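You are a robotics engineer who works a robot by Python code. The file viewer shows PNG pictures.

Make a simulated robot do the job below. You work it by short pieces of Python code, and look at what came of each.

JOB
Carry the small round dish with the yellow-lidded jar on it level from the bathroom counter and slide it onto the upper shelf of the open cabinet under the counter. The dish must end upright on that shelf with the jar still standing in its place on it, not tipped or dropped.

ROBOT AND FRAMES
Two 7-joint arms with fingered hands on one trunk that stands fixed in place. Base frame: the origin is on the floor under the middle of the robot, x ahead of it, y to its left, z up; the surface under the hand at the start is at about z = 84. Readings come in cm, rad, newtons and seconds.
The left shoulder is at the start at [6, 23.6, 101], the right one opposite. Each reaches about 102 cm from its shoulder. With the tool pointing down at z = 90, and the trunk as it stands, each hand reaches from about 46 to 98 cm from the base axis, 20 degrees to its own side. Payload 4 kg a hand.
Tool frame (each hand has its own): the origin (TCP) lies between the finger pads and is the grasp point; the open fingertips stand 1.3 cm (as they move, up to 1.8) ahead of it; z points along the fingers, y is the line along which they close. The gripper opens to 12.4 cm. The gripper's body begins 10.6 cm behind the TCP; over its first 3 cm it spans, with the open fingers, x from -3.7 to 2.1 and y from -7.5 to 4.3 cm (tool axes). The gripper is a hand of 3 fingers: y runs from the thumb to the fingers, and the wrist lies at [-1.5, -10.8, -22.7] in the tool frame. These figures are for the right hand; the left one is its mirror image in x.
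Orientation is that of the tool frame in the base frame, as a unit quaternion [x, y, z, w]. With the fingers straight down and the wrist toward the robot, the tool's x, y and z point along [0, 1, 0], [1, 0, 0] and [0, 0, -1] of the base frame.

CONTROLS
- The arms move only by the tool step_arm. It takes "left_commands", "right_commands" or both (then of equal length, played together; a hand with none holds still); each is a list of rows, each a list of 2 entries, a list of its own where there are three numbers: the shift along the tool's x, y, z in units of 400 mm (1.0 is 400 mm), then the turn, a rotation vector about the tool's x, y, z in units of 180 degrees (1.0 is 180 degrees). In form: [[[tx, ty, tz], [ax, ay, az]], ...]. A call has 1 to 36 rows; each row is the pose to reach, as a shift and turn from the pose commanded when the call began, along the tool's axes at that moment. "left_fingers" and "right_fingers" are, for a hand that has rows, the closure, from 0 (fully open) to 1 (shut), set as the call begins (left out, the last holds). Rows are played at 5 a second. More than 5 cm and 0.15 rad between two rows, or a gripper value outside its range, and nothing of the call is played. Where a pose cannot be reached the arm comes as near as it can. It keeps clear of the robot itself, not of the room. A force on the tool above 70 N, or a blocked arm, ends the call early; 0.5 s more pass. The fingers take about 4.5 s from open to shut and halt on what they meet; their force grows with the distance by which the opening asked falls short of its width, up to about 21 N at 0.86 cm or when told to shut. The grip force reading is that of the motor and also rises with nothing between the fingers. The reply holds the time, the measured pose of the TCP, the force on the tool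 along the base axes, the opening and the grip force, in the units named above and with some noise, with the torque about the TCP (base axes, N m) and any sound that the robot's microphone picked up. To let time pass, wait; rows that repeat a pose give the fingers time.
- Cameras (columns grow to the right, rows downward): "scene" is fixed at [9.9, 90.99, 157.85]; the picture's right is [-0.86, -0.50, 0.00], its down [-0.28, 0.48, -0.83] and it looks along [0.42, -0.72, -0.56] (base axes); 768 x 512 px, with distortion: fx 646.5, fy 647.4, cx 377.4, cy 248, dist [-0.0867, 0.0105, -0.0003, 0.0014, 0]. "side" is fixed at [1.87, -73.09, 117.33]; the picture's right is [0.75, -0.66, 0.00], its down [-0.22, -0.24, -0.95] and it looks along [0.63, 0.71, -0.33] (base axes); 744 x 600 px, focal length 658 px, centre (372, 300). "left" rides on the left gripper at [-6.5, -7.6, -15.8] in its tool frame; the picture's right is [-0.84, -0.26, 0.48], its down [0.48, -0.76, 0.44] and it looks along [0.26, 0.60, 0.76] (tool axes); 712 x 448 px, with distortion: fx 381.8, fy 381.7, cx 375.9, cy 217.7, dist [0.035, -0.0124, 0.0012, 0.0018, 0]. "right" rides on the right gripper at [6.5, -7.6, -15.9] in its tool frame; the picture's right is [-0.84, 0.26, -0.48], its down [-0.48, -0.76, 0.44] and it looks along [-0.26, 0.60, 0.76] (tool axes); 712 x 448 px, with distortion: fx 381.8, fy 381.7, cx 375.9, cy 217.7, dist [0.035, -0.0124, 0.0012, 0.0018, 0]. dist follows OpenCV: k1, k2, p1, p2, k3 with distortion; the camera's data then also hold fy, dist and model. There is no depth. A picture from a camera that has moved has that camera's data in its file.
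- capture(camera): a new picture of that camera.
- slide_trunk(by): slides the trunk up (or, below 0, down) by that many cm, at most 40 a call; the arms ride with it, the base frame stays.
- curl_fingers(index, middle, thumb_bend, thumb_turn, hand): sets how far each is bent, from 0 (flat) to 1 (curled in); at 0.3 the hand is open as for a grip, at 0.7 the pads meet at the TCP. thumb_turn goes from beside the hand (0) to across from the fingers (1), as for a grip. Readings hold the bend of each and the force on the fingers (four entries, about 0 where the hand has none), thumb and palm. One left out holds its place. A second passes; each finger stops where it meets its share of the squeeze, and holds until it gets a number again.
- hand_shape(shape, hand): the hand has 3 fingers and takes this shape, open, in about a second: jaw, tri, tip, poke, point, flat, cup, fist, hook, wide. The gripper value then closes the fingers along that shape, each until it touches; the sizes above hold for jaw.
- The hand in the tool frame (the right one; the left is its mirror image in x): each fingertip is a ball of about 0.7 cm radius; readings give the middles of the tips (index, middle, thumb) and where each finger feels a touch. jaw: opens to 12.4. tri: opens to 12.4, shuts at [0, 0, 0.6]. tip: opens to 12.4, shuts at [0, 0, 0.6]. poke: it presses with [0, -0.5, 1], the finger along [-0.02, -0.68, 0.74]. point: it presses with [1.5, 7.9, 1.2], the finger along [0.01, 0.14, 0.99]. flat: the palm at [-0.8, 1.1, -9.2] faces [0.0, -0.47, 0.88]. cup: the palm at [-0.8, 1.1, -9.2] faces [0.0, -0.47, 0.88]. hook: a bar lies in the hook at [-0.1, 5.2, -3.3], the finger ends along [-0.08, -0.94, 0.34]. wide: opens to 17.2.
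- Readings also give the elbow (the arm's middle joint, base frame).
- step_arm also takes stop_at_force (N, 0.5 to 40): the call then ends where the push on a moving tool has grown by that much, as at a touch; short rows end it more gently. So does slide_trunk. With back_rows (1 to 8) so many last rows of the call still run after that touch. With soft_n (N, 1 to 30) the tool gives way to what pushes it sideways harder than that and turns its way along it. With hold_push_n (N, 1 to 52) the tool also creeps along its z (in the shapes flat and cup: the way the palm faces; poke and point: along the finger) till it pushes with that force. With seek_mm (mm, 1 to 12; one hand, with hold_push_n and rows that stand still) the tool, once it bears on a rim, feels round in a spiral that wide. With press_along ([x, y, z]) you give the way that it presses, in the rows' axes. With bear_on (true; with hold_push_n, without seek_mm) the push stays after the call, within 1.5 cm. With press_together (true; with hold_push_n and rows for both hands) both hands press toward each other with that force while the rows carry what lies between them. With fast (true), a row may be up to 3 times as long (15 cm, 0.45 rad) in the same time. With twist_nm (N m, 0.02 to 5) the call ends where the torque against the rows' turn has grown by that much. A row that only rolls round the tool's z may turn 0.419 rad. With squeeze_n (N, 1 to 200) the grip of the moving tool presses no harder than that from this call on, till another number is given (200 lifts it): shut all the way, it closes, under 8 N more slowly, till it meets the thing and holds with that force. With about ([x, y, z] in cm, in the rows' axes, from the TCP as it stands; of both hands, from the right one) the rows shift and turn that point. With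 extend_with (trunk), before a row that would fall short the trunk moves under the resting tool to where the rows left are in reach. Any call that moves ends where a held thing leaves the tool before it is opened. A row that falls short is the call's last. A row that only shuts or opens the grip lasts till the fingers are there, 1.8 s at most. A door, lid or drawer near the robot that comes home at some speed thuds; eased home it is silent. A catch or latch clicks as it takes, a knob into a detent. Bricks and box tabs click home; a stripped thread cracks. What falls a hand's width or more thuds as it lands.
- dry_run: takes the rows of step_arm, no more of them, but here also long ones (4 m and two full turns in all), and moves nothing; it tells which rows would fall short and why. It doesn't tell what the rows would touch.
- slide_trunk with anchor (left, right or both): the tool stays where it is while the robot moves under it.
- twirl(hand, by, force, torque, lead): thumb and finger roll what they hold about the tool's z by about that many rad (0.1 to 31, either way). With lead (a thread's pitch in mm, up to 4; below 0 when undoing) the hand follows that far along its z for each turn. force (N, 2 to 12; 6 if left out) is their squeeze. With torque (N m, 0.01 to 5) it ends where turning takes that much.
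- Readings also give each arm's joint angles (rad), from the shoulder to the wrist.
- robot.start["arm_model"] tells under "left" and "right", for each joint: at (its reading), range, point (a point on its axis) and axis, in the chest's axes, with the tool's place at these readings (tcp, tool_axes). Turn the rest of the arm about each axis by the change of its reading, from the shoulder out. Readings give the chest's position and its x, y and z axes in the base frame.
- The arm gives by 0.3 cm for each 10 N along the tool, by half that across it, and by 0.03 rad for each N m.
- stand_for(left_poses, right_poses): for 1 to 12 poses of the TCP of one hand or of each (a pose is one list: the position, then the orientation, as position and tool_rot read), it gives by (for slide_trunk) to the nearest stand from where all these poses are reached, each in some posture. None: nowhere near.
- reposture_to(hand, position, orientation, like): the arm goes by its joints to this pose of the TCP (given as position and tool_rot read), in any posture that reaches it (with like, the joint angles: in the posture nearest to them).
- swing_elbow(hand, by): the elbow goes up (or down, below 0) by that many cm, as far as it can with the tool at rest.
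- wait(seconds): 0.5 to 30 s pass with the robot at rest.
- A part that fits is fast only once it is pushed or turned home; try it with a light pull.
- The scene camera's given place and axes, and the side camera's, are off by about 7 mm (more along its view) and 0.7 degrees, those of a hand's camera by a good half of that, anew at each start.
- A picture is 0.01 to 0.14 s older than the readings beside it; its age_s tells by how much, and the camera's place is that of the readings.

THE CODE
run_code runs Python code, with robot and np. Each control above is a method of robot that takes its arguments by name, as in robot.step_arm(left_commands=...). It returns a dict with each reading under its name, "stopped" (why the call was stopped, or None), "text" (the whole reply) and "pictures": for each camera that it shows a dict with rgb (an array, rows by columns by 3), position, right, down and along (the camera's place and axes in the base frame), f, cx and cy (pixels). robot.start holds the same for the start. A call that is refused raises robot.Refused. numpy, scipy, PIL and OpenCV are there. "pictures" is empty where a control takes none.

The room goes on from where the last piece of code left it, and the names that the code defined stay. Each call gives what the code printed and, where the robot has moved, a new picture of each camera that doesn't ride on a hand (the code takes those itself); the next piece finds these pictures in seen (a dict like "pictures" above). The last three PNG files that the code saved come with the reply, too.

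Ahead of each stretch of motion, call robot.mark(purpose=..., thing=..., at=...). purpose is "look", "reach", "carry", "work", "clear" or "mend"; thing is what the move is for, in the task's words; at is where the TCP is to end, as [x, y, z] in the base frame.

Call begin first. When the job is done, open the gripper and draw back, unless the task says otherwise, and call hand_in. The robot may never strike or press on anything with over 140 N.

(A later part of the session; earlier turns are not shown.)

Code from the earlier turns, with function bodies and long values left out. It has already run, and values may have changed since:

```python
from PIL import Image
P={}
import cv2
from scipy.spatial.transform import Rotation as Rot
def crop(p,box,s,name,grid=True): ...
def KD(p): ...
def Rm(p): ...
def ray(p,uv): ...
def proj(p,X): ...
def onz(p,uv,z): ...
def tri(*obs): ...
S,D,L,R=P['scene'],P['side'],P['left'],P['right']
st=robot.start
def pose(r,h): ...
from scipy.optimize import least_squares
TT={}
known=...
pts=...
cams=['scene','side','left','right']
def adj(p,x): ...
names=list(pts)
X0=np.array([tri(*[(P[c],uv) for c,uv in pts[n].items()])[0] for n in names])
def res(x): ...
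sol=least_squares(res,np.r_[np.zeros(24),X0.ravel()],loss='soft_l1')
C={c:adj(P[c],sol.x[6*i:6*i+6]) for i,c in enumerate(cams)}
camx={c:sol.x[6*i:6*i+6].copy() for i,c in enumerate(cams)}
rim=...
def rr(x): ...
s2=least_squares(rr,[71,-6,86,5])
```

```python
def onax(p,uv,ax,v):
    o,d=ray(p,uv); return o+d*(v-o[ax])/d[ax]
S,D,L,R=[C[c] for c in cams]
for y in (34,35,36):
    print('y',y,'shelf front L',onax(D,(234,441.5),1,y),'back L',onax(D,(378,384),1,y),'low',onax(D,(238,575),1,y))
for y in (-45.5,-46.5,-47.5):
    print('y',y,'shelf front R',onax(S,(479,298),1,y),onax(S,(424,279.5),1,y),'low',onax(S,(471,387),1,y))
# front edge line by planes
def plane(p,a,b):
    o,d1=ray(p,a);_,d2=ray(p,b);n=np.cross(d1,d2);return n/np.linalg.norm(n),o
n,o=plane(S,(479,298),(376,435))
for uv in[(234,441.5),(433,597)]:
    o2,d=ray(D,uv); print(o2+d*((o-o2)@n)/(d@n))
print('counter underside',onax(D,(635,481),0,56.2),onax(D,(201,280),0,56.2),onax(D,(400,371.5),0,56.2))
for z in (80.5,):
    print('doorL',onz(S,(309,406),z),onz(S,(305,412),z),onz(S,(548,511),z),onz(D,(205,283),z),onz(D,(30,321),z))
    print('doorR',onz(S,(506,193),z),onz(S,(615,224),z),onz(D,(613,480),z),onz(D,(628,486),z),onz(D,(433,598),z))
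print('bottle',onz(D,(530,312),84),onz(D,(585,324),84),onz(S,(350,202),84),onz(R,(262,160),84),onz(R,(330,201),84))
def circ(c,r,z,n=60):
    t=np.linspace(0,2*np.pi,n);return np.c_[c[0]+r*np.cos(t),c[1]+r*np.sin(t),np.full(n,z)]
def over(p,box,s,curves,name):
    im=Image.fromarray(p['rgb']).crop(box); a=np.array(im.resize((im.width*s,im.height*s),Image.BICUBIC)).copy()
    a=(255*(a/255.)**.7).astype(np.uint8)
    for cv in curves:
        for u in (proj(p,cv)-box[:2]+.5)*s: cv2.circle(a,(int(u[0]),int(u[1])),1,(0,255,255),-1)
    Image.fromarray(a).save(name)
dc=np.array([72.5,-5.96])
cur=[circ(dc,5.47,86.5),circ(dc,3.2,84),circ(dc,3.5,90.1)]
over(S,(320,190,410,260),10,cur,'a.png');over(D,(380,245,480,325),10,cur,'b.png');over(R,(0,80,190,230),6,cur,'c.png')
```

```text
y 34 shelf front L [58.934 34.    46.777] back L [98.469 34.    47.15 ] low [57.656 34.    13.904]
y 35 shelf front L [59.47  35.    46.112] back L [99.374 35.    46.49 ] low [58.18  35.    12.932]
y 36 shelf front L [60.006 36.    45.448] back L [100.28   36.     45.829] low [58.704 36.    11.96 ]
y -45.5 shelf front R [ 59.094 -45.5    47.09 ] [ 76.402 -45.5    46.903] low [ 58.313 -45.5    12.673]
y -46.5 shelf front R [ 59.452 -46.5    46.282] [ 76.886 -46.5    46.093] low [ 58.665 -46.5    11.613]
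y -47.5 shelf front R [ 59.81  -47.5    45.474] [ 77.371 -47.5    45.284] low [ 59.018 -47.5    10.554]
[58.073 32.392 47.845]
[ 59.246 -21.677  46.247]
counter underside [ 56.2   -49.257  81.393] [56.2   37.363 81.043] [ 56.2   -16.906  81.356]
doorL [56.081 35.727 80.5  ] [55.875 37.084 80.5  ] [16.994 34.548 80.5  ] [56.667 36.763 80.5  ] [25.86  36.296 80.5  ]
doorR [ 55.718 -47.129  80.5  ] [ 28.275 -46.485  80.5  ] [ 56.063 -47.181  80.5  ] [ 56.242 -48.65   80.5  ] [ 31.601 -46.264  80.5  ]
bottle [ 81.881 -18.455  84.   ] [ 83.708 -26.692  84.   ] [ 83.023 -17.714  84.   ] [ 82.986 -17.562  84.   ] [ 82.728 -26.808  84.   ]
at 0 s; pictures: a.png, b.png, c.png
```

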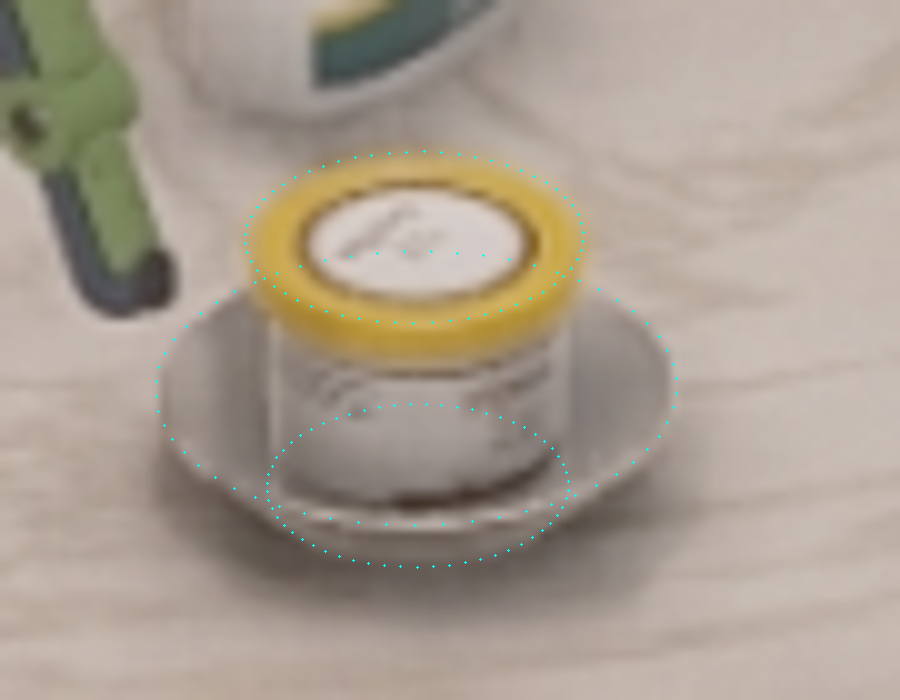

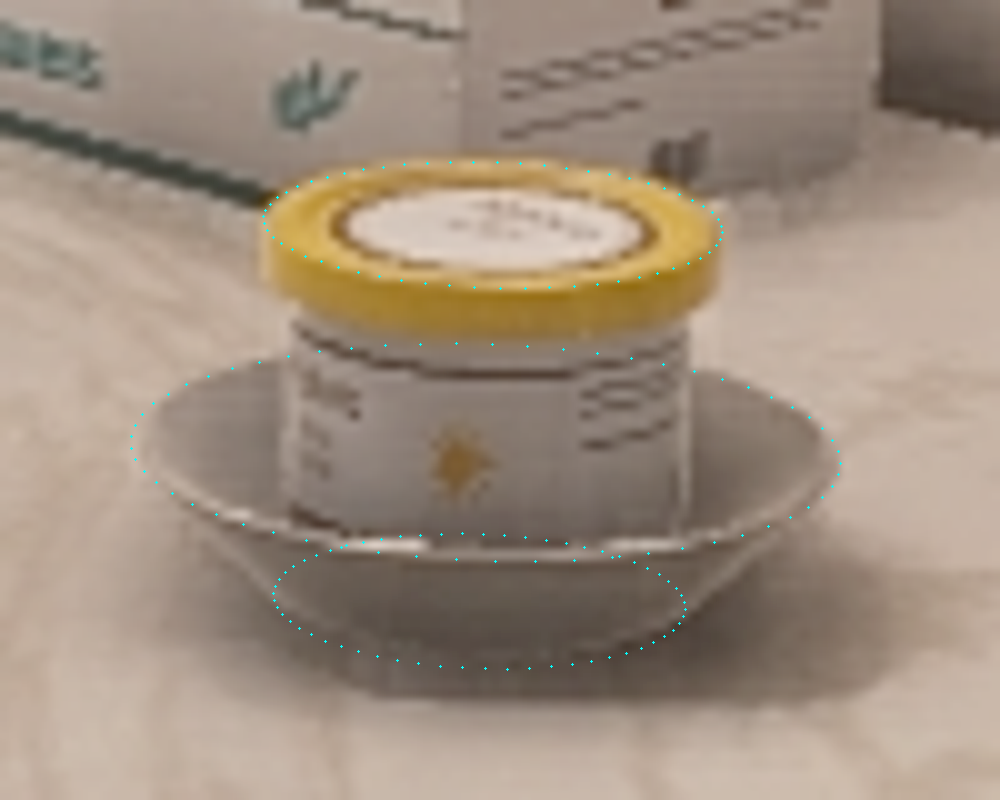

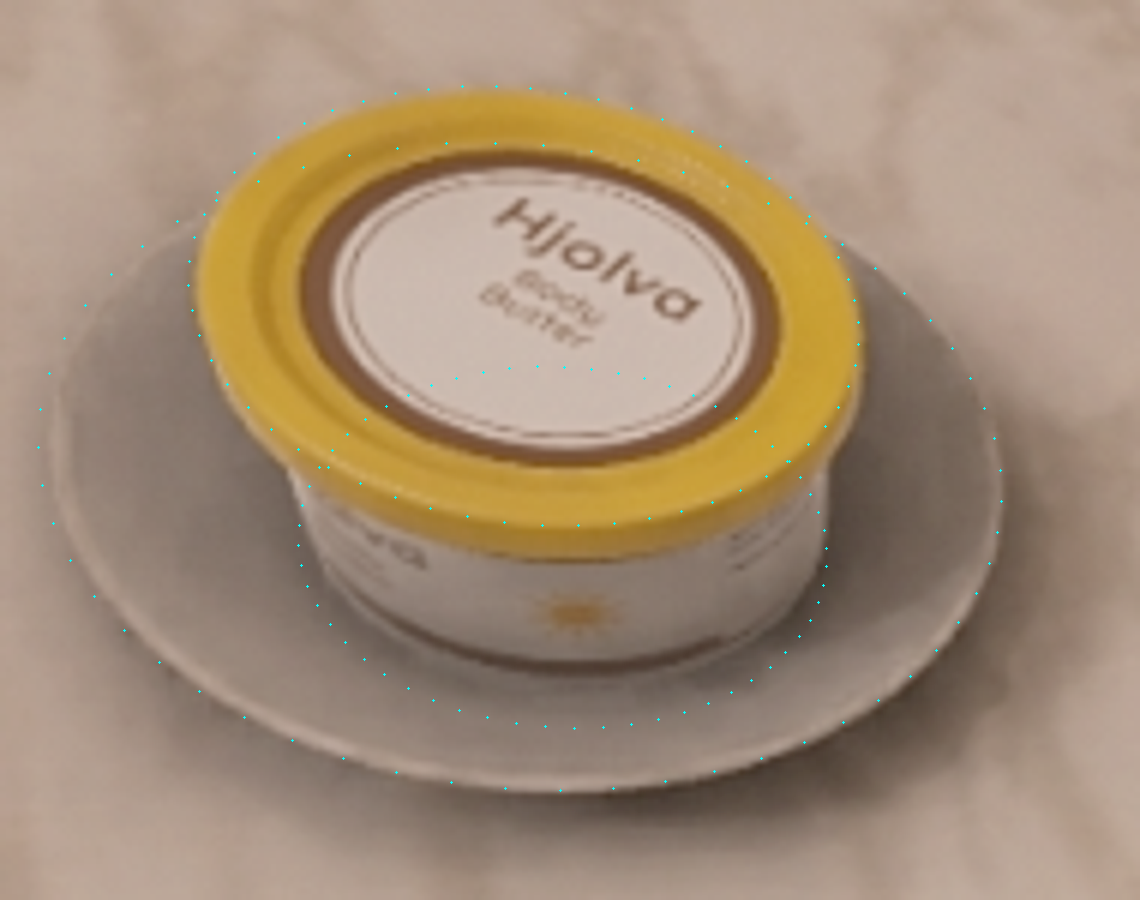

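```python
p0,Q0=pose(st,'right')
for n,uv,y in [('th tip',(461,194.3),-26.54),('th IP',(467.3,169.3),-26.54),('th MCP',(477.5,131),-26.54),('ix tip',(531.3,183.2),-25.76),('ix DIP',(533,165),-25.5),('ix PIP',(532,139),-25.4),('mi tip',(543.3,186),-27.43),('mi DIP',(551,167.5),-27.9),('mi PIP',(554,136),-28.1)]:
    print(n,(onax(D,uv,1,y)-p0)@Q0)
pl,Ql=pose(st,'left')
for n,a,b in [('IP',(326,201),(272,134.5)),('MCP',(317,176),(281,110))]:
    X,e=tri((S,a),(D,b));print(n,(X-pl)@Ql,e)
crop(D,(390,0,600,210),5,'a.png')
crop(S,(230,0,720,230),2,'b.png')
AM=st['arm_model']
def fk(h,q,chest=np.array([0.2,0,101.05])):
    m=AM[h];Rr=np.eye(3);t=np.zeros(3);pts=[]
    for i in range(7):
        a=np.array(m['axis'][i]);a/=np.linalg.norm(a);pt=np.array(m['point'][i])
        pts.append(Rr@pt+t+chest)
        Ri=Rot.from_rotvec(a*(q[i]-m['at'][i])).as_matrix()
        t=t+Rr@(pt-Ri@pt);Rr=Rr@Ri
    return Rr@np.array(m['tcp'])+t+chest,Rr@np.array(m['tool_axes']).T,np.array(pts)
print(fk('right',st['right_joint angles']))
def ori(theta,yaw,pitch=0):
    B=np.array([[0,1,0],[1,0,0],[0,0,-1.]]).T
    return Rot.from_euler('z',yaw,degrees=True).as_matrix()@B@Rot.from_euler('x',pitch,degrees=True).as_matrix()@Rot.from_euler('y',theta,degrees=True).as_matrix()
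print(ori(22,-30), ori(22,-30)@[-1.5,-10.8,-22.7])
def rows(p0,Q0,poses):
    return [[list(map(float,Q0.T@(p-p0)/40)),list(map(float,Rot.from_matrix(Q0.T@Q).as_rotvec()/np.pi))] for p,Q in poses]
Qg=ori(22,-30)
r=robot.dry_run(right_commands=rows(p0,Q0,[(np.array(x,float),Qg) for x in [(72.5,-6,96),(72.5,-6,86),(72,-6,91),(43,-8,91),(43,-8,70),(43,-8,52),(70,-8,52)]]))
print(r)
```

```text
th tip [ 0.01  -6.871  0.139]
th IP [ 0.007 -6.062 -2.437]
th MCP [ 0.001 -4.748 -6.335]
ix tip [0.791 6.803 0.356]
ix DIP [ 1.048  7.205 -1.759]
ix PIP [ 1.143  6.7   -4.832]
mi tip [-0.879  6.889  0.498]
mi DIP [-1.352  7.421 -1.686]
mi PIP [-1.558  7.125 -5.337]
IP [-0.162 -5.912 -2.259] [0.04, 0.04]
MCP [-0.454 -4.198 -6.036] [0.06, 0.06]
(array([ 61.895, -26.547, 106.292]), array([[-0.001,  1.   ,  0.004],
       [ 1.   ,  0.001,  0.   ],
       [ 0.   ,  0.004, -1.   ]]), array([[  6.04 , -17.63 ,  84.93 ],
       [  6.02 , -23.53 , 101.1  ],
       [  7.73 , -27.301, 112.281],
       [ 15.586, -35.493, 137.988],
       [ 27.985, -33.828, 137.435],
       [ 51.048, -28.068, 128.918],
       [ 55.285, -28.062, 123.343]]))
[[ 0.464  0.866  0.187]
 [ 0.803 -0.5    0.324]
 [ 0.375  0.    -0.927]] [-14.3    -3.169  20.485]
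{'stopped': None, 'text': 'right hand would fall short: row 4, 5, 6, 7 (row 4: joint 4 at its end (1 is at the shoulder); short by 2.0 cm and 0.0 rad; another posture of the arm reaches the last pose; with extend_with the robot looks for a place from which the rows are in reach)\nright fingertips at the last pose, as now bent (base frame): [[76.3, -10.6, 52.0], [75.5, -12.0, 51.3], [63.9, -4.5, 51.9]]', 'right hand would fall short': 'row 4, 5, 6, 7 (row 4: joint 4 at its end (1 is at the shoulder); short by 2.0 cm and 0.0 rad; another posture of the arm reaches the last pose; with extend_with the robot looks for a place from which the rows are in reach)', 'right fingertips at the last pose, as now bent (base frame)': [[76.3, -10.6, 52.0], [75.5, -12.0, 51.3], [63.9, -4.5, 51.9]], 'pictures': {}}
at 0 s; pictures: scene, side, a.png, b.png
```

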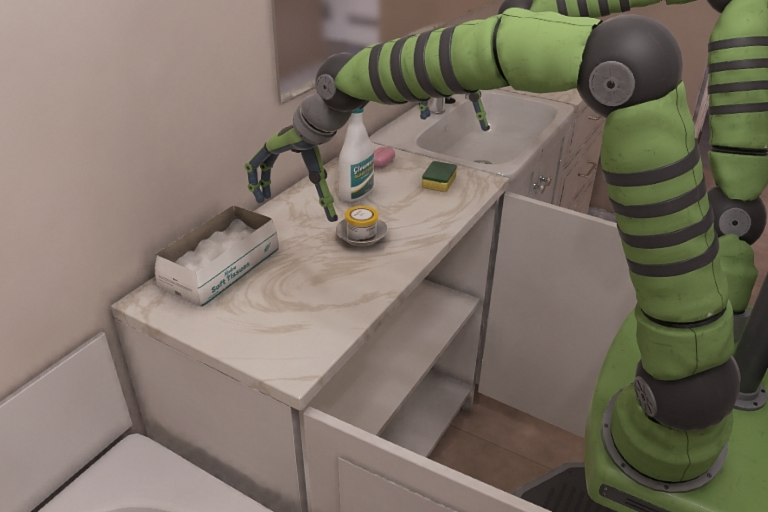

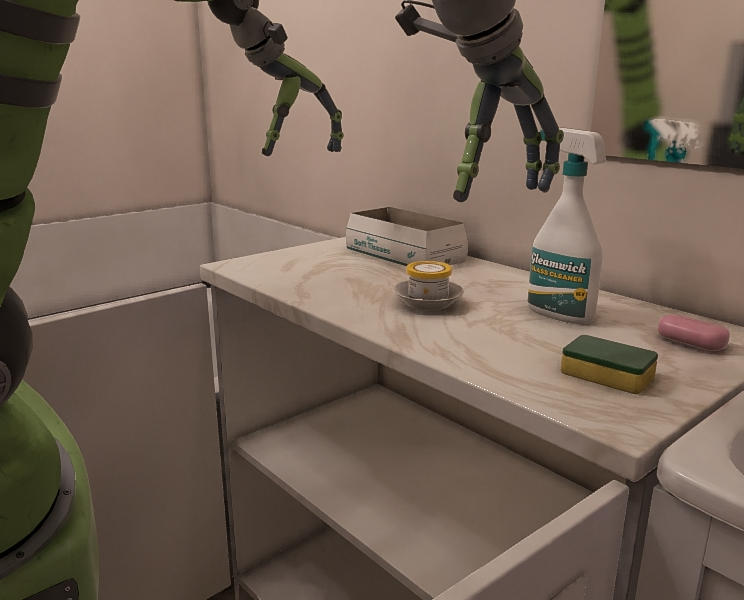

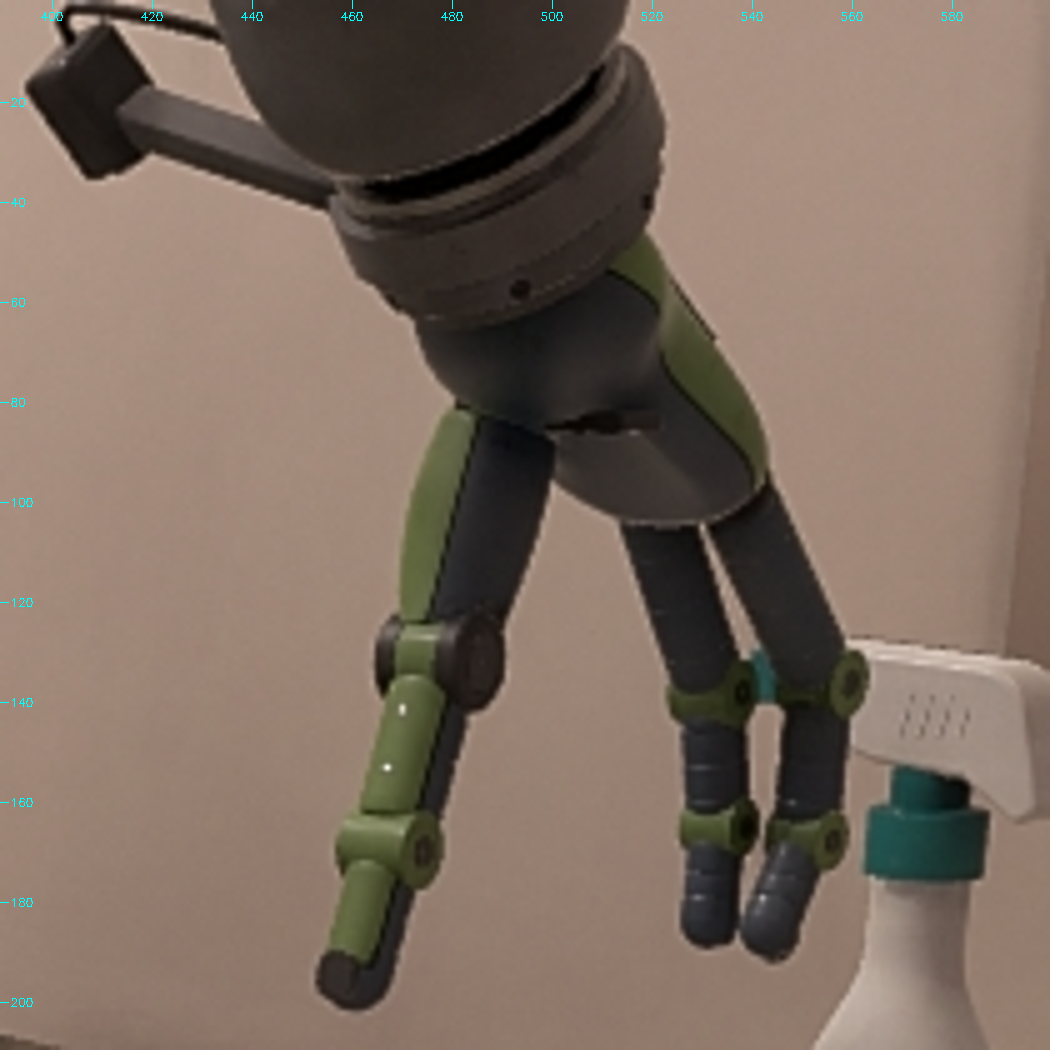

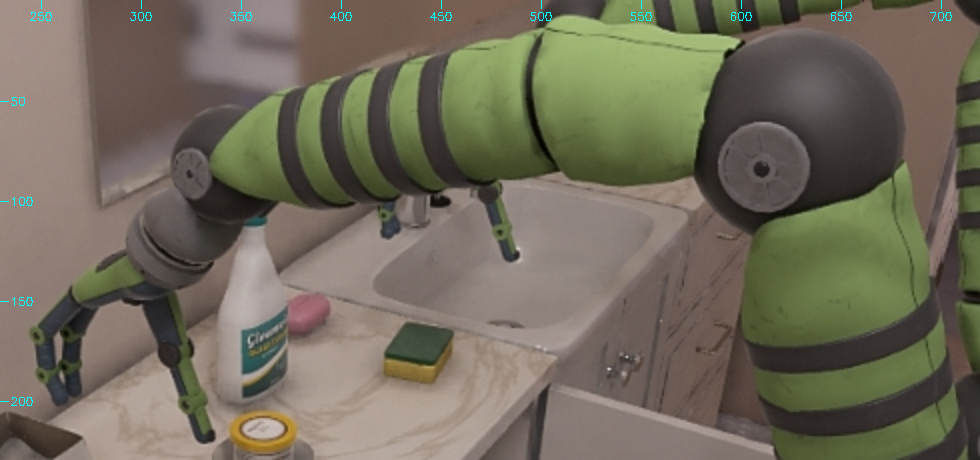

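```python
def ik(h,q,p,Q,chest,it=30):
    q=np.array(q,float);rg=np.array(AM[h]['range'])
    for _ in range(it):
        a,A,_p=fk(h,q,chest)
        e=np.r_[(p-a)/100,Rot.from_matrix(Q@A.T).as_rotvec()]
        if np.linalg.norm(e)<1e-4:break
        J=np.zeros((6,7))
        for i in range(7):
            d=q.copy();d[i]+=1e-4;b,B,_p=fk(h,d,chest)
            J[:,i]=np.r_[(b-a)/100,Rot.from_matrix(B@A.T).as_rotvec()]/1e-4
        q=np.clip(q+J.T@np.linalg.solve(J@J.T+1e-5*np.eye(6),e),rg[:,0],rg[:,1])
    return q,np.linalg.norm(e)
def sl(Qa,Qb,s): return Qa@Rot.from_rotvec(s*Rot.from_matrix(Qa.T@Qb).as_rotvec()).as_matrix()
def clr(pts):
    w=pts[5];f=pts[4];best=99
    for s in np.linspace(0,1.4,29):
        x=w+(f-w)*s
        d=np.hypot(max(56.2-x[0],0),max(81-x[2],x[2]-84,0))-4.4
        best=min(best,d)
    return best
tipsG=np.array([[.8,6.0,.7],[-.9,6.0,.7],[0,-6.4,.35]])
for pit in(0,-3,-4):
    Qg=ori(25,-45,pit);print(pit,(tipsG@Qg.T)[:,2],Qg@[-1.5,-10.8,-22.7])
Qg=ori(25,-45,-3.5)
for dz in(-16,-25,-36):
    q=np.array(st['right_joint angles']);pp,QQ=p0,Q0;print('dz',dz)
    for tgt,cz in [((72.5,-6,85.8),0),((72,-6,90),0),((46,-2,90),0),((46,-2,90+dz),dz),((47,-2,60),dz),((52,-3,51),dz),((70.5,-6,50),dz),((70.5,-6,48),dz),((63,-13,51),dz),((48,-13,55),dz)]:
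        tgt=np.array(tgt,float);ch=np.array([.2,0,101.05+cz])
        if cz and tgt[2]==90+dz and tgt[0]==46: pp=tgt
        for s in np.linspace(0,1,6)[1:]: q,e=ik('right',q,pp+(tgt-pp)*s,sl(QQ,Qg,s),ch)
        pp,QQ=tgt,Qg;pts_=fk('right',q,ch)[2]
        print(tgt,q.round(2),round(e,3),'elb',pts_[3].round(0),'clr',round(clr(pts_),1))
q=np.array(st['left_joint angles'])
for dz in(-5,-10,-15,-20,-25,-28):
    q,e=ik('left',q,pl,Ql,np.array([.2,0,101.05+dz]));print(dz,q.round(2),round(e,3))
```

```text
0 [-0.296 -1.015 -0.317] [-15.382  -0.108  19.939]
-3 [ 0.018 -0.699 -0.652] [-16.109   0.619  19.347]
-4 [ 0.123 -0.594 -0.763] [-16.347   0.857  19.137]
dz -16
[72.5 -6.  85.8] [-0.71  0.82 -0.48  1.81 -1.57  0.45  2.67] 0.0 elb [ 31. -14. 131.] clr 16.6
[72. -6. 90.] [-0.72  0.73 -0.45  1.81 -1.44  0.49  2.51] 0.0 elb [ 29. -16. 133.] clr 20.8
[46. -2. 90.] [-1.16  0.45 -0.41  2.45 -1.55  0.76  3.  ] 0.015 elb [ 16. -18. 139.] clr 32.1
[46. -2. 74.] [-1.17  0.46 -0.43  2.45 -1.55  0.75  3.  ] 0.015 elb [ 16. -18. 123.] clr 23.6
[47. -2. 60.] [ 0.28  1.27  0.94  2.44 -2.22  1.85  3.  ] 0.0 elb [ 44. -34.  91.] clr 7.1
[52. -3. 51.] [ 0.32  1.37  0.74  2.27 -2.45  1.7   2.96] 0.0 elb [ 44. -35.  87.] clr 4.4
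[70.5 -6.  50. ] [ 0.36  1.34  0.74  1.8  -2.43  1.3   2.63] 0.0 elb [ 44. -36.  87.] clr 1.5
[70.5 -6.  48. ] [ 0.36  1.37  0.72  1.78 -2.46  1.29  2.64] 0.0 elb [ 44. -36.  86.] clr 2.0
[ 63. -13.  51.] [ 0.52  1.21  0.73  2.11 -2.51  1.35  2.74] 0.0 elb [ 40. -43.  90.] clr 6.3
[ 48. -13.  55.] [ 0.55  1.15  0.75  2.55 -2.5   1.66  2.97] 0.0 elb [ 39. -44.  92.] clr 10.5
dz -25
[72.5 -6.  85.8] [-0.71  0.82 -0.48  1.81 -1.57  0.45  2.67] 0.0 elb [ 31. -14. 131.] clr 16.6
[72. -6. 90.] [-0.72  0.73 -0.45  1.81 -1.44  0.49  2.51] 0.0 elb [ 29. -16. 133.] clr 20.8
[46. -2. 90.] [-1.16  0.45 -0.41  2.45 -1.55  0.76  3.  ] 0.015 elb [ 16. -18. 139.] clr 32.1
[46. -2. 65.] [-1.17  0.46 -0.43  2.45 -1.55  0.75  3.  ] 0.015 elb [ 16. -18. 114.] clr 22.0
[47. -2. 60.] [-0.44  0.58  0.3   2.45 -1.79  1.09  3.  ] 0.155 elb [ 28. -23. 109.] clr 20.9
[52. -3. 51.] [ 0.21  1.09  0.8   2.35 -2.19  1.58  3.  ] 0.0 elb [ 42. -34.  90.] clr 7.3
[70.5 -6.  50. ] [ 0.28  1.12  0.74  1.87 -2.23  1.25  2.62] 0.0 elb [ 42. -36.  87.] clr 2.0
[70.5 -6.  48. ] [ 0.28  1.16  0.72  1.86 -2.26  1.24  2.64] 0.0 elb [ 43. -35.  86.] clr 2.4
[ 63. -13.  51.] [ 0.44  0.96  0.75  2.18 -2.29  1.26  2.74] 0.0 elb [ 38. -42.  91.] clr 7.1
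[ 48. -13.  55.] [ 0.45  0.82  0.87  2.57 -2.2   1.46  2.99] 0.04 elb [ 35. -42.  96.] clr 15.6
dz -36
[72.5 -6.  85.8] [-0.71  0.82 -0.48  1.81 -1.57  0.45  2.67] 0.0 elb [ 31. -14. 131.] clr 16.6
[72. -6. 90.] [-0.72  0.73 -0.45  1.81 -1.44  0.49  2.51] 0.0 elb [ 29. -16. 133.] clr 20.8
[46. -2. 90.] [-1.16  0.45 -0.41  2.45 -1.55  0.76  3.  ] 0.015 elb [ 16. -18. 139.] clr 32.1
[46. -2. 54.] [-1.17  0.46 -0.43  2.45 -1.55  0.75  3.  ] 0.015 elb [ 16. -18. 103.] clr 23.1
[47. -2. 60.] [-1.19  0.32 -0.42  2.37 -1.37  0.82  2.74] 0.0 elb [ 13. -23. 104.] clr 21.1
[52. -3. 51.] [-0.93  0.55 -0.33  2.35 -1.73  0.73  3.  ] 0.071 elb [ 21. -17. 101.] clr 18.4
[70.5 -6.  50. ] [-0.65  0.76 -0.36  1.88 -1.66  0.53  2.73] 0.0 elb [ 31. -17.  96.] clr 4.0
[70.5 -6.  48. ] [-0.64  0.79 -0.37  1.88 -1.73  0.53  2.81] 0.0 elb [ 32. -16.  95.] clr 4.8
[ 63. -13.  51.] [-0.65  0.55 -0.41  2.18 -1.94  0.55  2.95] 0.0 elb [ 26. -22. 100.] clr 9.0
[ 48. -13.  55.] [-0.84  0.23 -0.37  2.56 -1.82  0.75  2.94] 0.0 elb [ 15. -29. 104.] clr 20.9
-5 [-0.81  0.4  -0.76  1.53 -0.17  0.71  0.15] 0.0
-10 [-0.81  0.39 -0.75  1.4  -0.17  0.84  0.14] 0.0
-15 [-0.8   0.4  -0.74  1.26 -0.15  0.98  0.12] 0.0
-20 [-0.77  0.44 -0.73  1.07 -0.12  1.13  0.09] 0.0
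-25 [-0.71  0.51 -0.71  0.82 -0.06  1.3   0.05] 0.0
-28 [-0.63  0.58 -0.68  0.59 -0.01  1.45  0.03] 0.0
at 0 s; pictures: none, as the robot has not moved
```

```python
import itertools,time
def fkJ(h,q,chest):
    m=AM[h];Rr=np.eye(3);t=np.zeros(3);pts=[];axs=[]
    for i in range(7):
        a=np.array(m['axis'][i]);a/=np.linalg.norm(a);pt=np.array(m['point'][i])
        pts.append(Rr@pt+t+chest);axs.append(Rr@a)
        Ri=cv2.Rodrigues(a*(q[i]-m['at'][i]))[0]
        t=t+Rr@(pt-Ri@pt);Rr=Rr@Ri
    p=Rr@np.array(m['tcp'])+t+chest;pts=np.array(pts);axs=np.array(axs)
    return p,Rr@np.array(m['tool_axes']).T,pts,np.r_[np.cross(axs,p-pts).T/100,axs.T]
def ik(h,q,p,Q,chest,it=15):
    q=np.array(q,float);rg=np.array(AM[h]['range'])
    for _ in range(it):
        a,A,_p,J=fkJ(h,q,chest)
        e=np.r_[(p-a)/100,cv2.Rodrigues(Q@A.T)[0][:,0]]
        if np.linalg.norm(e)<1e-3:break
        q=np.clip(q+J.T@np.linalg.solve(J@J.T+1e-5*np.eye(6),e),rg[:,0],rg[:,1])
    return q,np.linalg.norm(e)
def sim(h,th,y1,y2,yy,v=False):
    q=np.array(st[h+'_joint angles']);pp,QQ=pose(st,h);ch=np.array([.2,0,101.05]);rg=np.array(AM[h]['range'])
    Qa,Qb=ori(th,y1,-3.5),ori(th,y2,-3.5);t=np.sign(th)*np.array([-np.sin(np.radians(y2)),np.cos(np.radians(y2)),0])
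    e1=np.array([70,yy,85.])-9*t
    mm=9;m6=9;mc=99;tr=0
    for k,(tgt,Qt) in enumerate([((71,-6,92),Qa),((72.5,-6,85.8),Qa),((72,-6,88),Qa),((45.5,yy,88),Qb),((70,yy,86),Qb),((70,yy,84),Qb),(e1,Qb)]):
        tgt=np.array(tgt,float)
        for s in np.linspace(0,1,5)[1:]:
            qo=q;q,e=ik(h,q,pp+(tgt-pp)*s,sl(QQ,Qt,s),ch);tr+=np.abs(q-qo).sum()
            mm=min(mm,(q-rg[:,0]).min(),(rg[:,1]-q).min());m6=min(m6,abs(q[5]))
        pp,QQ=tgt,Qt;pts_=fkJ(h,q,ch)[2]
        if k>=4: mc=min(mc,clr(pts_-[0,0,36]))
        if v: print(tgt,q.round(2),pts_[3].round(0),round(clr(pts_-[0,0,36]),1))
    return np.round([mm,m6,mc,tr],2)
for h,sg,ys in(('right',1,(-6,2)),('left',-1,(-6,4))):
    for th in(15,25):
        for y1,y2 in[(-15,-15),(-25,-25),(-35,-35),(-35,-20),(0,0),(15,15)]:
            for yy in ys: print(h,th,y1,y2,yy,sim(h,sg*th,sg*y1,sg*y2,yy))
```

```text
right 15 -15 -15 -6 [ 0.02  0.07  2.56 14.21]
right 15 -15 -15 2 [ 0.15  0.01  2.34 13.85]
right 15 -25 -25 -6 [ 0.04  0.1   2.48 13.79]
right 15 -25 -25 2 [ 0.18  0.21  2.5  12.12]
right 15 -35 -35 -6 [ 0.08  0.36  2.33 11.26]
right 15 -35 -35 2 [ 0.23  0.46  2.47 10.57]
right 15 -35 -20 -6 [ 0.03  0.08  2.34 13.01]
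right 15 -35 -20 2 [ 0.16  0.23  2.26 11.52]
right 15 0 0 -6 [ 0.02  0.03  0.91 11.25]
right 15 0 0 2 [ 0.12  0.01  1.14 10.2 ]
right 15 15 15 -6 [ 0.06  0.01 -0.27 10.44]
right 15 15 15 2 [ 0.14  0.03 -0.84 10.02]
right 25 -15 -15 -6 [ 0.    0.03  3.54 11.47]
right 25 -15 -15 2 [ 0.06  0.03  3.94 11.06]
right 25 -25 -25 -6 [ 0.    0.04  5.19 13.26]
right 25 -25 -25 2 [ 0.08  0.04  5.33 13.23]
right 25 -35 -35 -6 [ 0.    0.29  4.04 12.37]
right 25 -35 -35 2 [ 0.    0.29  4.36 12.13]
right 25 -35 -20 -6 [ 0.    0.29  3.35 12.77]
right 25 -35 -20 2 [ 0.    0.29  3.43 12.52]
right 25 0 0 -6 [ 0.    0.    1.56 10.09]
right 25 0 0 2 [0.06 0.   1.52 9.51]
right 25 15 15 -6 [0.06 0.02 0.55 7.77]
right 25 15 15 2 [ 0.12  0.04 -0.12  8.92]
left 15 -15 -15 -6 [0.22 0.   3.11 7.95]
left 15 -15 -15 4 [0.05 0.   2.36 8.49]
left 15 -25 -25 -6 [0.27 0.03 3.86 8.09]
left 15 -25 -25 4 [0.08 0.   3.13 8.63]
left 15 -35 -35 -6 [0.32 0.14 4.31 8.4 ]
left 15 -35 -35 4 [0.12 0.01 3.61 8.92]
left 15 -35 -20 -6 [0.24 0.01 3.45 8.67]
left 15 -35 -20 4 [0.06 0.   2.76 9.61]
left 15 0 0 -6 [0.19 0.01 1.42 8.07]
left 15 0 0 4 [0.04 0.   0.94 8.74]
left 15 15 15 -6 [ 0.2   0.01 -1.11  8.45]
left 15 15 15 4 [ 0.08  0.02 -0.5   8.34]
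left 25 -15 -15 -6 [0.13 0.   3.88 8.3 ]
left 25 -15 -15 4 [0.   0.   3.23 8.91]
left 25 -25 -25 -6 [0.16 0.01 5.27 8.39]
left 25 -25 -25 4 [0.   0.02 4.42 8.87]
left 25 -35 -35 -6 [0.2  0.01 6.28 8.55]
left 25 -35 -35 4 [0.01 0.04 5.43 9.02]
left 25 -35 -20 -6 [0.14 0.05 4.64 8.84]
left 25 -35 -20 4 [0.   0.   3.92 9.82]
left 25 0 0 -6 [0.12 0.   1.59 8.35]
left 25 0 0 4 [0.   0.   1.51 8.27]
left 25 15 15 -6 [ 0.16  0.01 -0.39  8.26]
left 25 15 15 4 [0.07 0.   0.23 9.41]
at 0 s; pictures: none, as the robot has not moved
```

```python
for h,sg,ys,yw in(('right',1,(2,8),(-35,-40,-45,-50)),('left',-1,(-6,-12),(-40,-45,-50,-55,-60))):
    for th in(15,20,25):
        for y1 in yw:
            for yy in ys: print(h,th,y1,yy,sim(h,sg*th,sg*y1,sg*y1,yy))
sim('left',-20,52,52,-8,True)
```

```text
right 15 -35 2 [ 0.23  0.46  2.47 10.57]
right 15 -35 8 [ 0.35  0.49  2.65 10.17]
right 15 -40 2 [ 0.26  0.56  2.39 10.28]
right 15 -40 8 [0.33 0.56 2.59 9.94]
right 15 -45 2 [ 0.26  0.57  2.25 10.14]
right 15 -45 8 [0.3  0.57 2.48 9.86]
right 15 -50 2 [ 0.24  0.58  2.07 10.08]
right 15 -50 8 [0.28 0.58 2.35 9.86]
right 20 -35 2 [ 0.11  0.37  3.53 11.59]
right 20 -35 8 [ 0.18  0.37  3.67 11.13]
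right 20 -40 2 [ 0.11  0.47  3.5  11.02]
right 20 -40 8 [ 0.17  0.47  3.66 10.63]
right 20 -45 2 [ 0.1   0.53  3.41 10.67]
right 20 -45 8 [ 0.16  0.53  3.6  10.33]
right 20 -50 2 [ 0.09  0.55  3.27 10.47]
right 20 -50 8 [ 0.14  0.55  3.49 10.19]
right 25 -35 2 [ 0.    0.29  4.36 12.13]
right 25 -35 8 [ 0.    0.29  4.78 12.28]
right 25 -40 2 [ 0.    0.38  4.59 11.59]
right 25 -40 8 [ 0.    0.38  4.83 11.5 ]
right 25 -45 2 [ 0.    0.48  4.67 11.22]
right 25 -45 8 [ 0.    0.48  4.82 11.02]
right 25 -50 2 [ 0.    0.51  4.64 10.9 ]
right 25 -50 8 [ 0.    0.51  4.77 10.7 ]
left 15 -40 -6 [0.35 0.22 4.42 8.59]
left 15 -40 -12 [0.42 0.33 4.79 8.35]
left 15 -45 -6 [0.38 0.3  4.48 8.78]
left 15 -45 -12 [0.42 0.41 4.83 8.55]
left 15 -50 -6 [0.42 0.38 4.48 8.97]
left 15 -50 -12 [0.42 0.46 4.82 8.76]
left 15 -55 -6 [0.42 0.47 4.44 9.16]
left 15 -55 -12 [0.43 0.48 4.77 8.97]
left 15 -60 -6 [0.43 0.49 4.37 9.39]
left 15 -60 -12 [0.44 0.49 4.7  9.22]
left 20 -40 -6 [0.29 0.1  5.46 8.6 ]
left 20 -40 -12 [0.38 0.21 5.82 8.39]
left 20 -45 -6 [0.32 0.18 5.6  8.76]
left 20 -45 -12 [0.38 0.3  5.91 8.54]
left 20 -50 -6 [0.36 0.27 5.66 8.94]
left 20 -50 -12 [0.38 0.39 5.93 8.72]
left 20 -55 -6 [0.38 0.36 5.65 9.12]
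left 20 -55 -12 [0.38 0.42 5.91 8.91]
left 20 -60 -6 [0.39 0.44 5.6  9.3 ]
left 20 -60 -12 [0.39 0.44 5.85 9.11]
left 25 -40 -6 [0.23 0.02 6.6  8.67]
left 25 -40 -12 [0.35 0.09 6.99 8.5 ]
left 25 -45 -6 [0.27 0.06 6.84 8.83]
left 25 -45 -12 [0.34 0.18 7.16 8.64]
left 25 -50 -6 [0.3  0.15 6.95 8.96]
left 25 -50 -12 [0.33 0.28 7.24 8.76]
left 25 -55 -6 [0.34 0.25 6.99 9.14]
left 25 -55 -12 [0.33 0.36 7.23 8.94]
left 25 -60 -6 [0.34 0.35 6.97 9.32]
left 25 -60 -12 [0.34 0.38 7.19 9.14]
[71. -6. 92.] [-1.26  1.24 -1.15  1.51  0.11  0.6   1.52] [ 21.  -6. 124.] 0.1
[72.5 -6.  85.8] [-1.2   1.34 -1.1   1.49  0.14  0.52  1.56] [ 23.  -7. 120.] 4.8
[72. -6. 88.] [-1.22  1.3  -1.12  1.5   0.13  0.55  1.55] [ 23.  -6. 121.] 3.2
[45.5 -8.  88. ] [-1.87  1.22 -1.17  2.14  0.18  0.5   1.73] [ -2.  -7. 125.] 22.5
[70. -8. 86.] [-1.27  1.34 -1.11  1.53  0.14  0.54  1.59] [ 21.  -8. 120.] 5.8
[70. -8. 84.] [-1.26  1.37 -1.1   1.54  0.15  0.51  1.61] [ 21.  -8. 119.] 7.4
[62.908 -2.459 85.   ] [-1.4   1.26 -1.13  1.87  0.14  0.35  1.58] [ 16.  -8. 124.] 9.9
at 0 s; pictures: none, as the robot has not moved
```

```python
TH,YAW=20,-40
Qg=ori(TH,YAW,-3.5);Qn=ori(TH,YAW,0)
yh=Qn[:,1];th_=np.array([-yh[1],yh[0],0]);ap=Qn[:,2]
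G=np.r_[dc,85.7]+.27*th_-.27*yh
pre=G-4.5*ap
def bez(cp,s):
    cp=[np.array(c,float) for c in cp]
    while len(cp)>1: cp=[a+(b-a)*s for a,b in zip(cp,cp[1:])]
    return cp[0]
ease=lambda u:(1-np.cos(np.pi*np.clip(u,0,1)))/2
n=15
path=[(bez([p0,G-16*ap,pre],ease(k/n)),sl(Q0,Qg,ease(k/(n-2)))) for k in range(1,n+1)]
tipsO=np.array(st['right_fingertips'])
for p,Q in path:
    T=p+tipsO@Q.T; print(p.round(1),np.linalg.norm(T[:,:2]-dc,axis=1).round(1),T[:,2].round(1))
full=path+[(np.array(x,float),Qg) for x in [G,G+[0,0,3],(58,0,89),(45.5,4,88),(58,4,87),(70,4,86),(70,4,84),np.array([70,4,85.5])-9*th_,(47,-3,90)]]
print(robot.dry_run(right_commands=rows(p0,Q0,full))['text'])
```

```text
[ 62.3 -26.2 105.8] [19.8 21.4 26.4] [105.4 105.3 105.7]
[ 62.8 -25.1 105.5] [18.8 20.5 25.2] [105.1 105.  105.3]
[ 63.4 -23.5 104.9] [17.4 19.1 23.2] [104.7 104.5 104.6]
[ 64.3 -21.4 104.1] [15.7 17.3 20.8] [103.9 103.7 103.7]
[ 65.3 -19.  103. ] [13.8 15.4 18.1] [103.  102.7 102.6]
[ 66.4 -16.6 101.7] [11.9 13.5 15.3] [101.8 101.4 101.2]
[ 67.4 -14.3 100.2] [10.3 11.7 12.8] [100.3  99.9  99.6]
[ 68.4 -12.2  98.5] [ 9.  10.2 10.7] [98.7 98.2 97.9]
[ 69.2 -10.5  96.7] [8.  9.1 9.2] [97.  96.5 96.1]
[69.9 -9.1 95. ] [7.3 8.2 8.2] [95.3 94.7 94.4]
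[70.5 -8.1 93.4] [7.  7.6 7.7] [93.7 93.  92.8]
[71.  -7.5 91.9] [6.8 7.3 7.4] [92.2 91.6 91.4]
[71.3 -7.  90.9] [6.7 7.1 7.3] [91.2 90.5 90.3]
[71.4 -6.8 90.2] [6.7 7.  7.3] [90.5 89.8 89.6]
[71.5 -6.8 89.9] [6.6 7.  7.3] [90.2 89.6 89.4]
every row is in reach
right fingertips at the last pose, as now bent (base frame): [[52.7, -6.8, 90.3], [51.7, -8.0, 89.7], [41.6, 1.4, 89.5]]
at 0 s; pictures: scene, side
```

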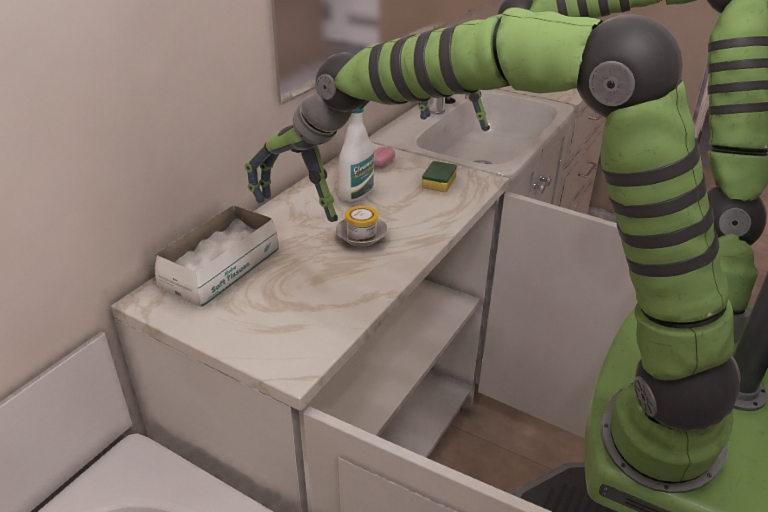

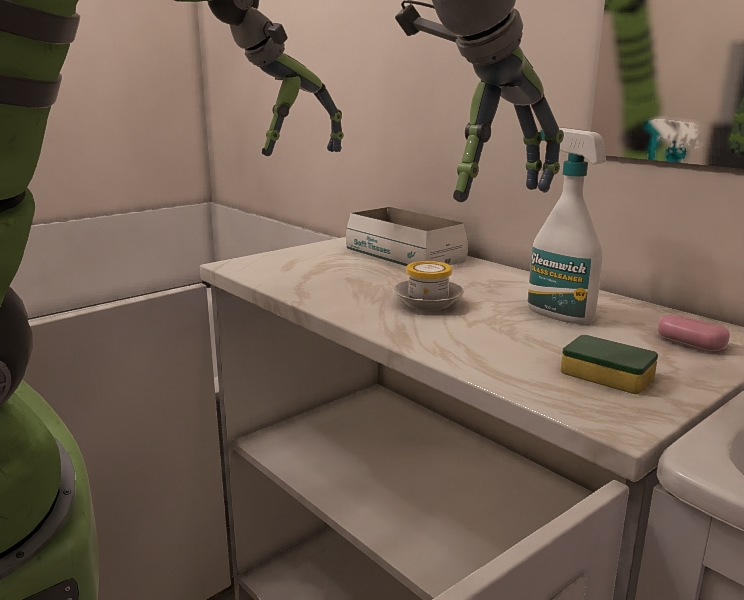

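```python
def show(r,h='right'):
    print('stopped',r['stopped'],'t',r['clock'])
    for k,v in r.items():
        if k.startswith(h+'_') or k in('chest position','trunk travel left (down, up)') or 'sound' in k: print(' ',k,v)
robot.mark(purpose='reach',thing='small round dish',at=[float(x) for x in G])
r=robot.step_arm(right_commands=rows(p0,Q0,path),right_fingers=0)
show(r)
cp,cQ=path[-1]
r1=robot.capture(camera='right');H1=r1['pictures']['right']
Image.fromarray(H1['rgb']).save('h.png')
def hcam(p,Q):
    M=Q@Q0.T;x=camx['right'];return adj(p,np.r_[M@x[:3],M@x[3:]])
over(hcam(H1,Qg),(0,0,712,448),2,[circ(dc,5.42,86.5),circ(dc,3.5,90.1)],'a.png')
```

```text
stopped None t 4.1
  right_position [71.33, -6.73, 90.18]
  right_tool_rot [0.89, 0.421, 0.17, -0.046]
  right_ft_force [0.3, 0.0, -0.2]
  right_ft_torque [0.0, 0.0, 0.0]
  right_opening 12.36
  right_gripper_force 0.0
  right_shape jaw
  right_bend [0.3, 0.3, 0.3, 0.98]
  right_finger forces [0.0, 0.0, 0.0, 0.0, 0.1, 0.0]
  right_fingertips [[0.79, 6.91, 0.41], [-0.88, 6.94, 0.52], [0.01, -6.92, 0.12]]
  right_joint angles [-0.667, 0.688, -0.391, 1.806, -1.368, 0.513, 2.283]
  right_elbow [29.01, -18.14, 133.13]
  trunk travel left (down, up) [-37.3, 21.7]
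  chest position [0.21, -0.06, 100.98]
at 4 s; pictures: scene, side, h.png, a.png
```

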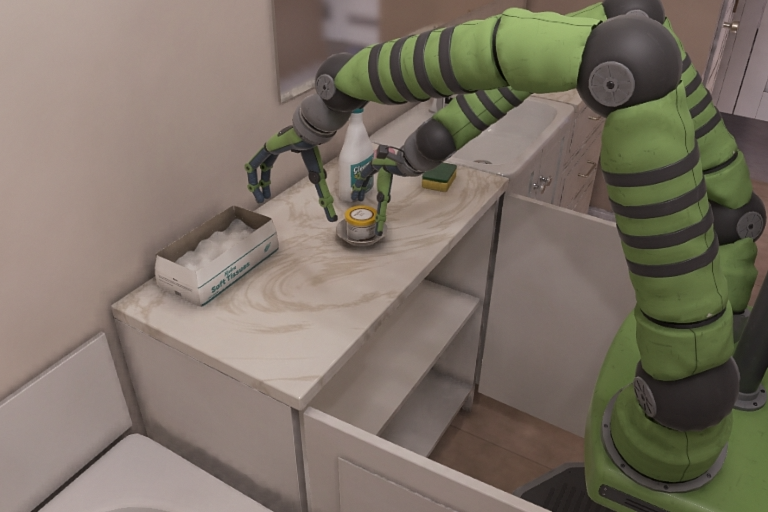

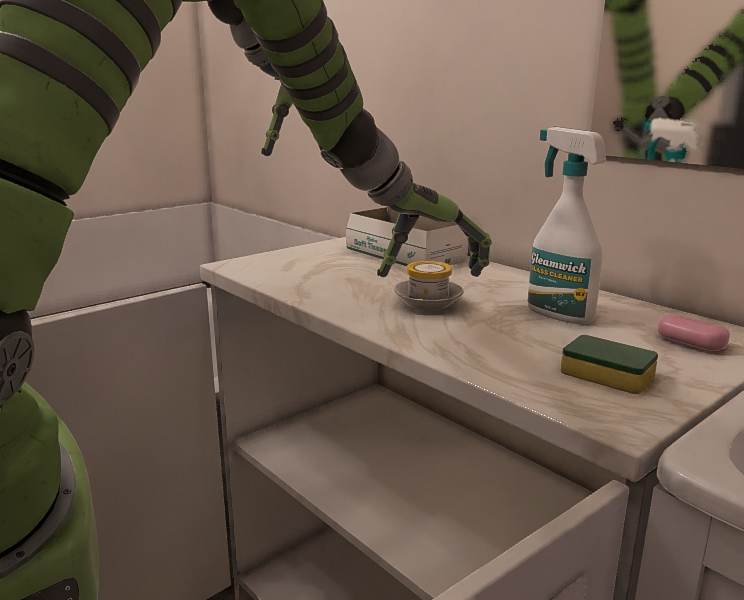

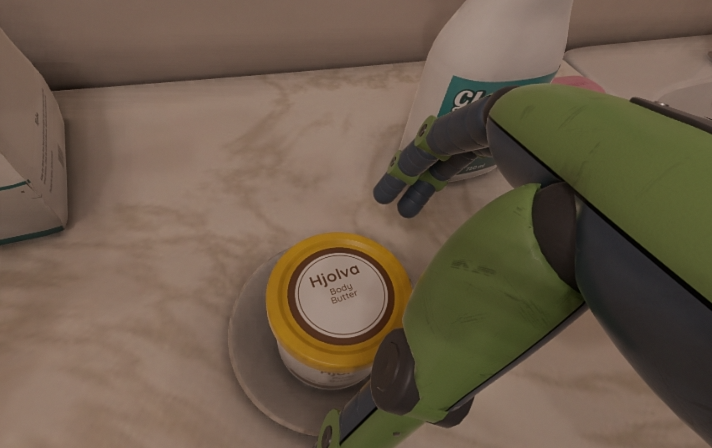

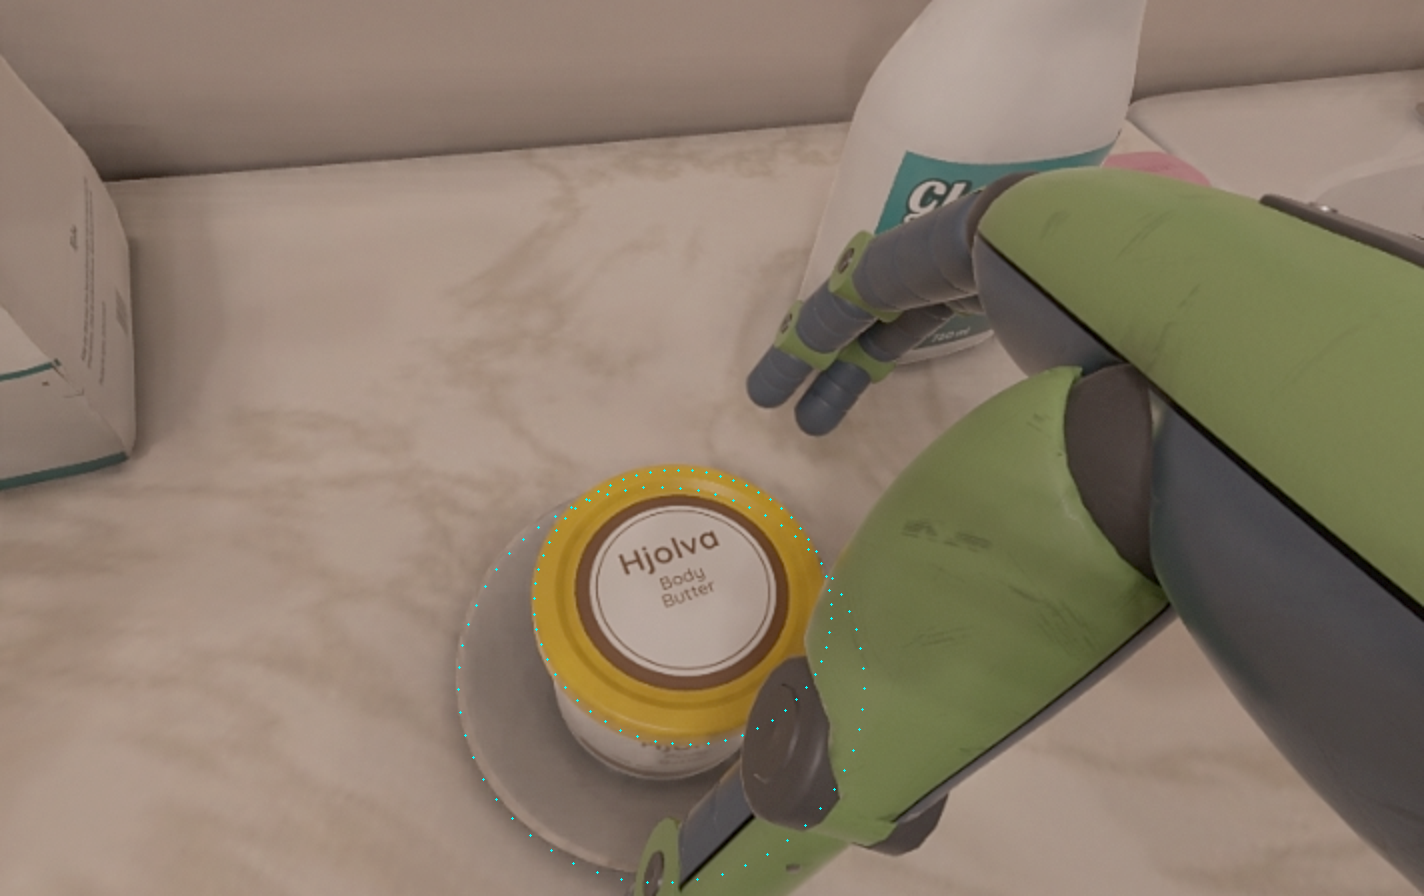

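```python
def avg(n=8):
    rs=[robot.capture(camera='right') for _ in range(n)]
    ps=np.array([x['right_position'] for x in rs]);print(ps.std(0),rs[-1]['clock'])
    return ps.mean(0),Rot.from_quat([x['right_tool_rot'] for x in rs]).mean().as_matrix(),np.mean([x['right_ft_force'] for x in rs],0)
pm,Qm,fm=avg()
print(pm,cp,Rot.from_matrix(Qm@cQ.T).as_rotvec(),fm)
def fx(c): return adj(seen[c],camx[c])
T=pm+tipsO@Qm.T;TG=G+tipsO@Qg.T
print(T,TG)
over(fx('side'),(360,200,510,330),7,[T,TG,circ(dc,5.42,86.5)],'a.png')
over(fx('scene'),(320,140,420,260),8,[T,TG,circ(dc,5.42,86.5)],'b.png')
Hc=hcam(H1,Qg)
print(tri((Hc,(341,295.3)),(R,(89.6,129.8))),tri((Hc,(341,295.3)),(D,(429,267.1))))
crop(H1,(215,220,420,448),4,'c.png')
```

```text
Traceback (most recent call last):
  File "code14", line 6, in <module>
    pm,Qm,fm=avg()
             ~~~^^
  File "code14", line 4, in avg
    ps=np.array([x['right_position'] for x in rs]);print(ps.std(0),rs[-1]['clock'])
                 ~^^^^^^^^^^^^^^^^^^
KeyError: 'right_position'
at 4 s; pictures: none, as the robot has not moved
```

```python
pm,Qm=pose(r,'right')
print(pm,cp,Rot.from_matrix(Qm@cQ.T).as_rotvec())
print((H1['position']-pm)@Qm,(P['right']['position']-p0)@Q0)
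def fx(c): return adj(seen[c],camx[c])
T=pm+tipsO@Qm.T;TG=G+tipsO@Qg.T
print(T,TG)
over(fx('side'),(360,200,510,330),7,[T,TG,circ(dc,5.42,86.5)],'a.png')
over(fx('scene'),(320,140,420,260),8,[T,TG,circ(dc,5.42,86.5)],'b.png')
Hc=hcam(H1,Qg)
print(tri((Hc,(341,295.3)),(R,(89.6,129.8))),tri((Hc,(341,295.3)),(D,(429,267.1))))
crop(H1,(215,220,420,448),4,'c.png')
```

```text
[71.33 -6.73 90.18] [71.477 -6.759 89.929] [-0. -0.  0.]
[  6.463  -7.405 -15.872] [  6.218  -7.762 -15.818]
[[ 77.187 -10.49   90.488]
 [ 76.257 -11.71   89.817]
 [ 66.075  -2.257  89.647]] [[ 78.323  -9.341  86.007]
 [ 77.393 -10.56   85.336]
 [ 67.213  -1.105  85.168]]
(array([72.549, -5.875, 89.953]), [0.03, 0.03]) (array([72.587, -5.89 , 90.011]), [0.03, 0.03])
at 4 s; pictures: a.png, b.png, c.png
```

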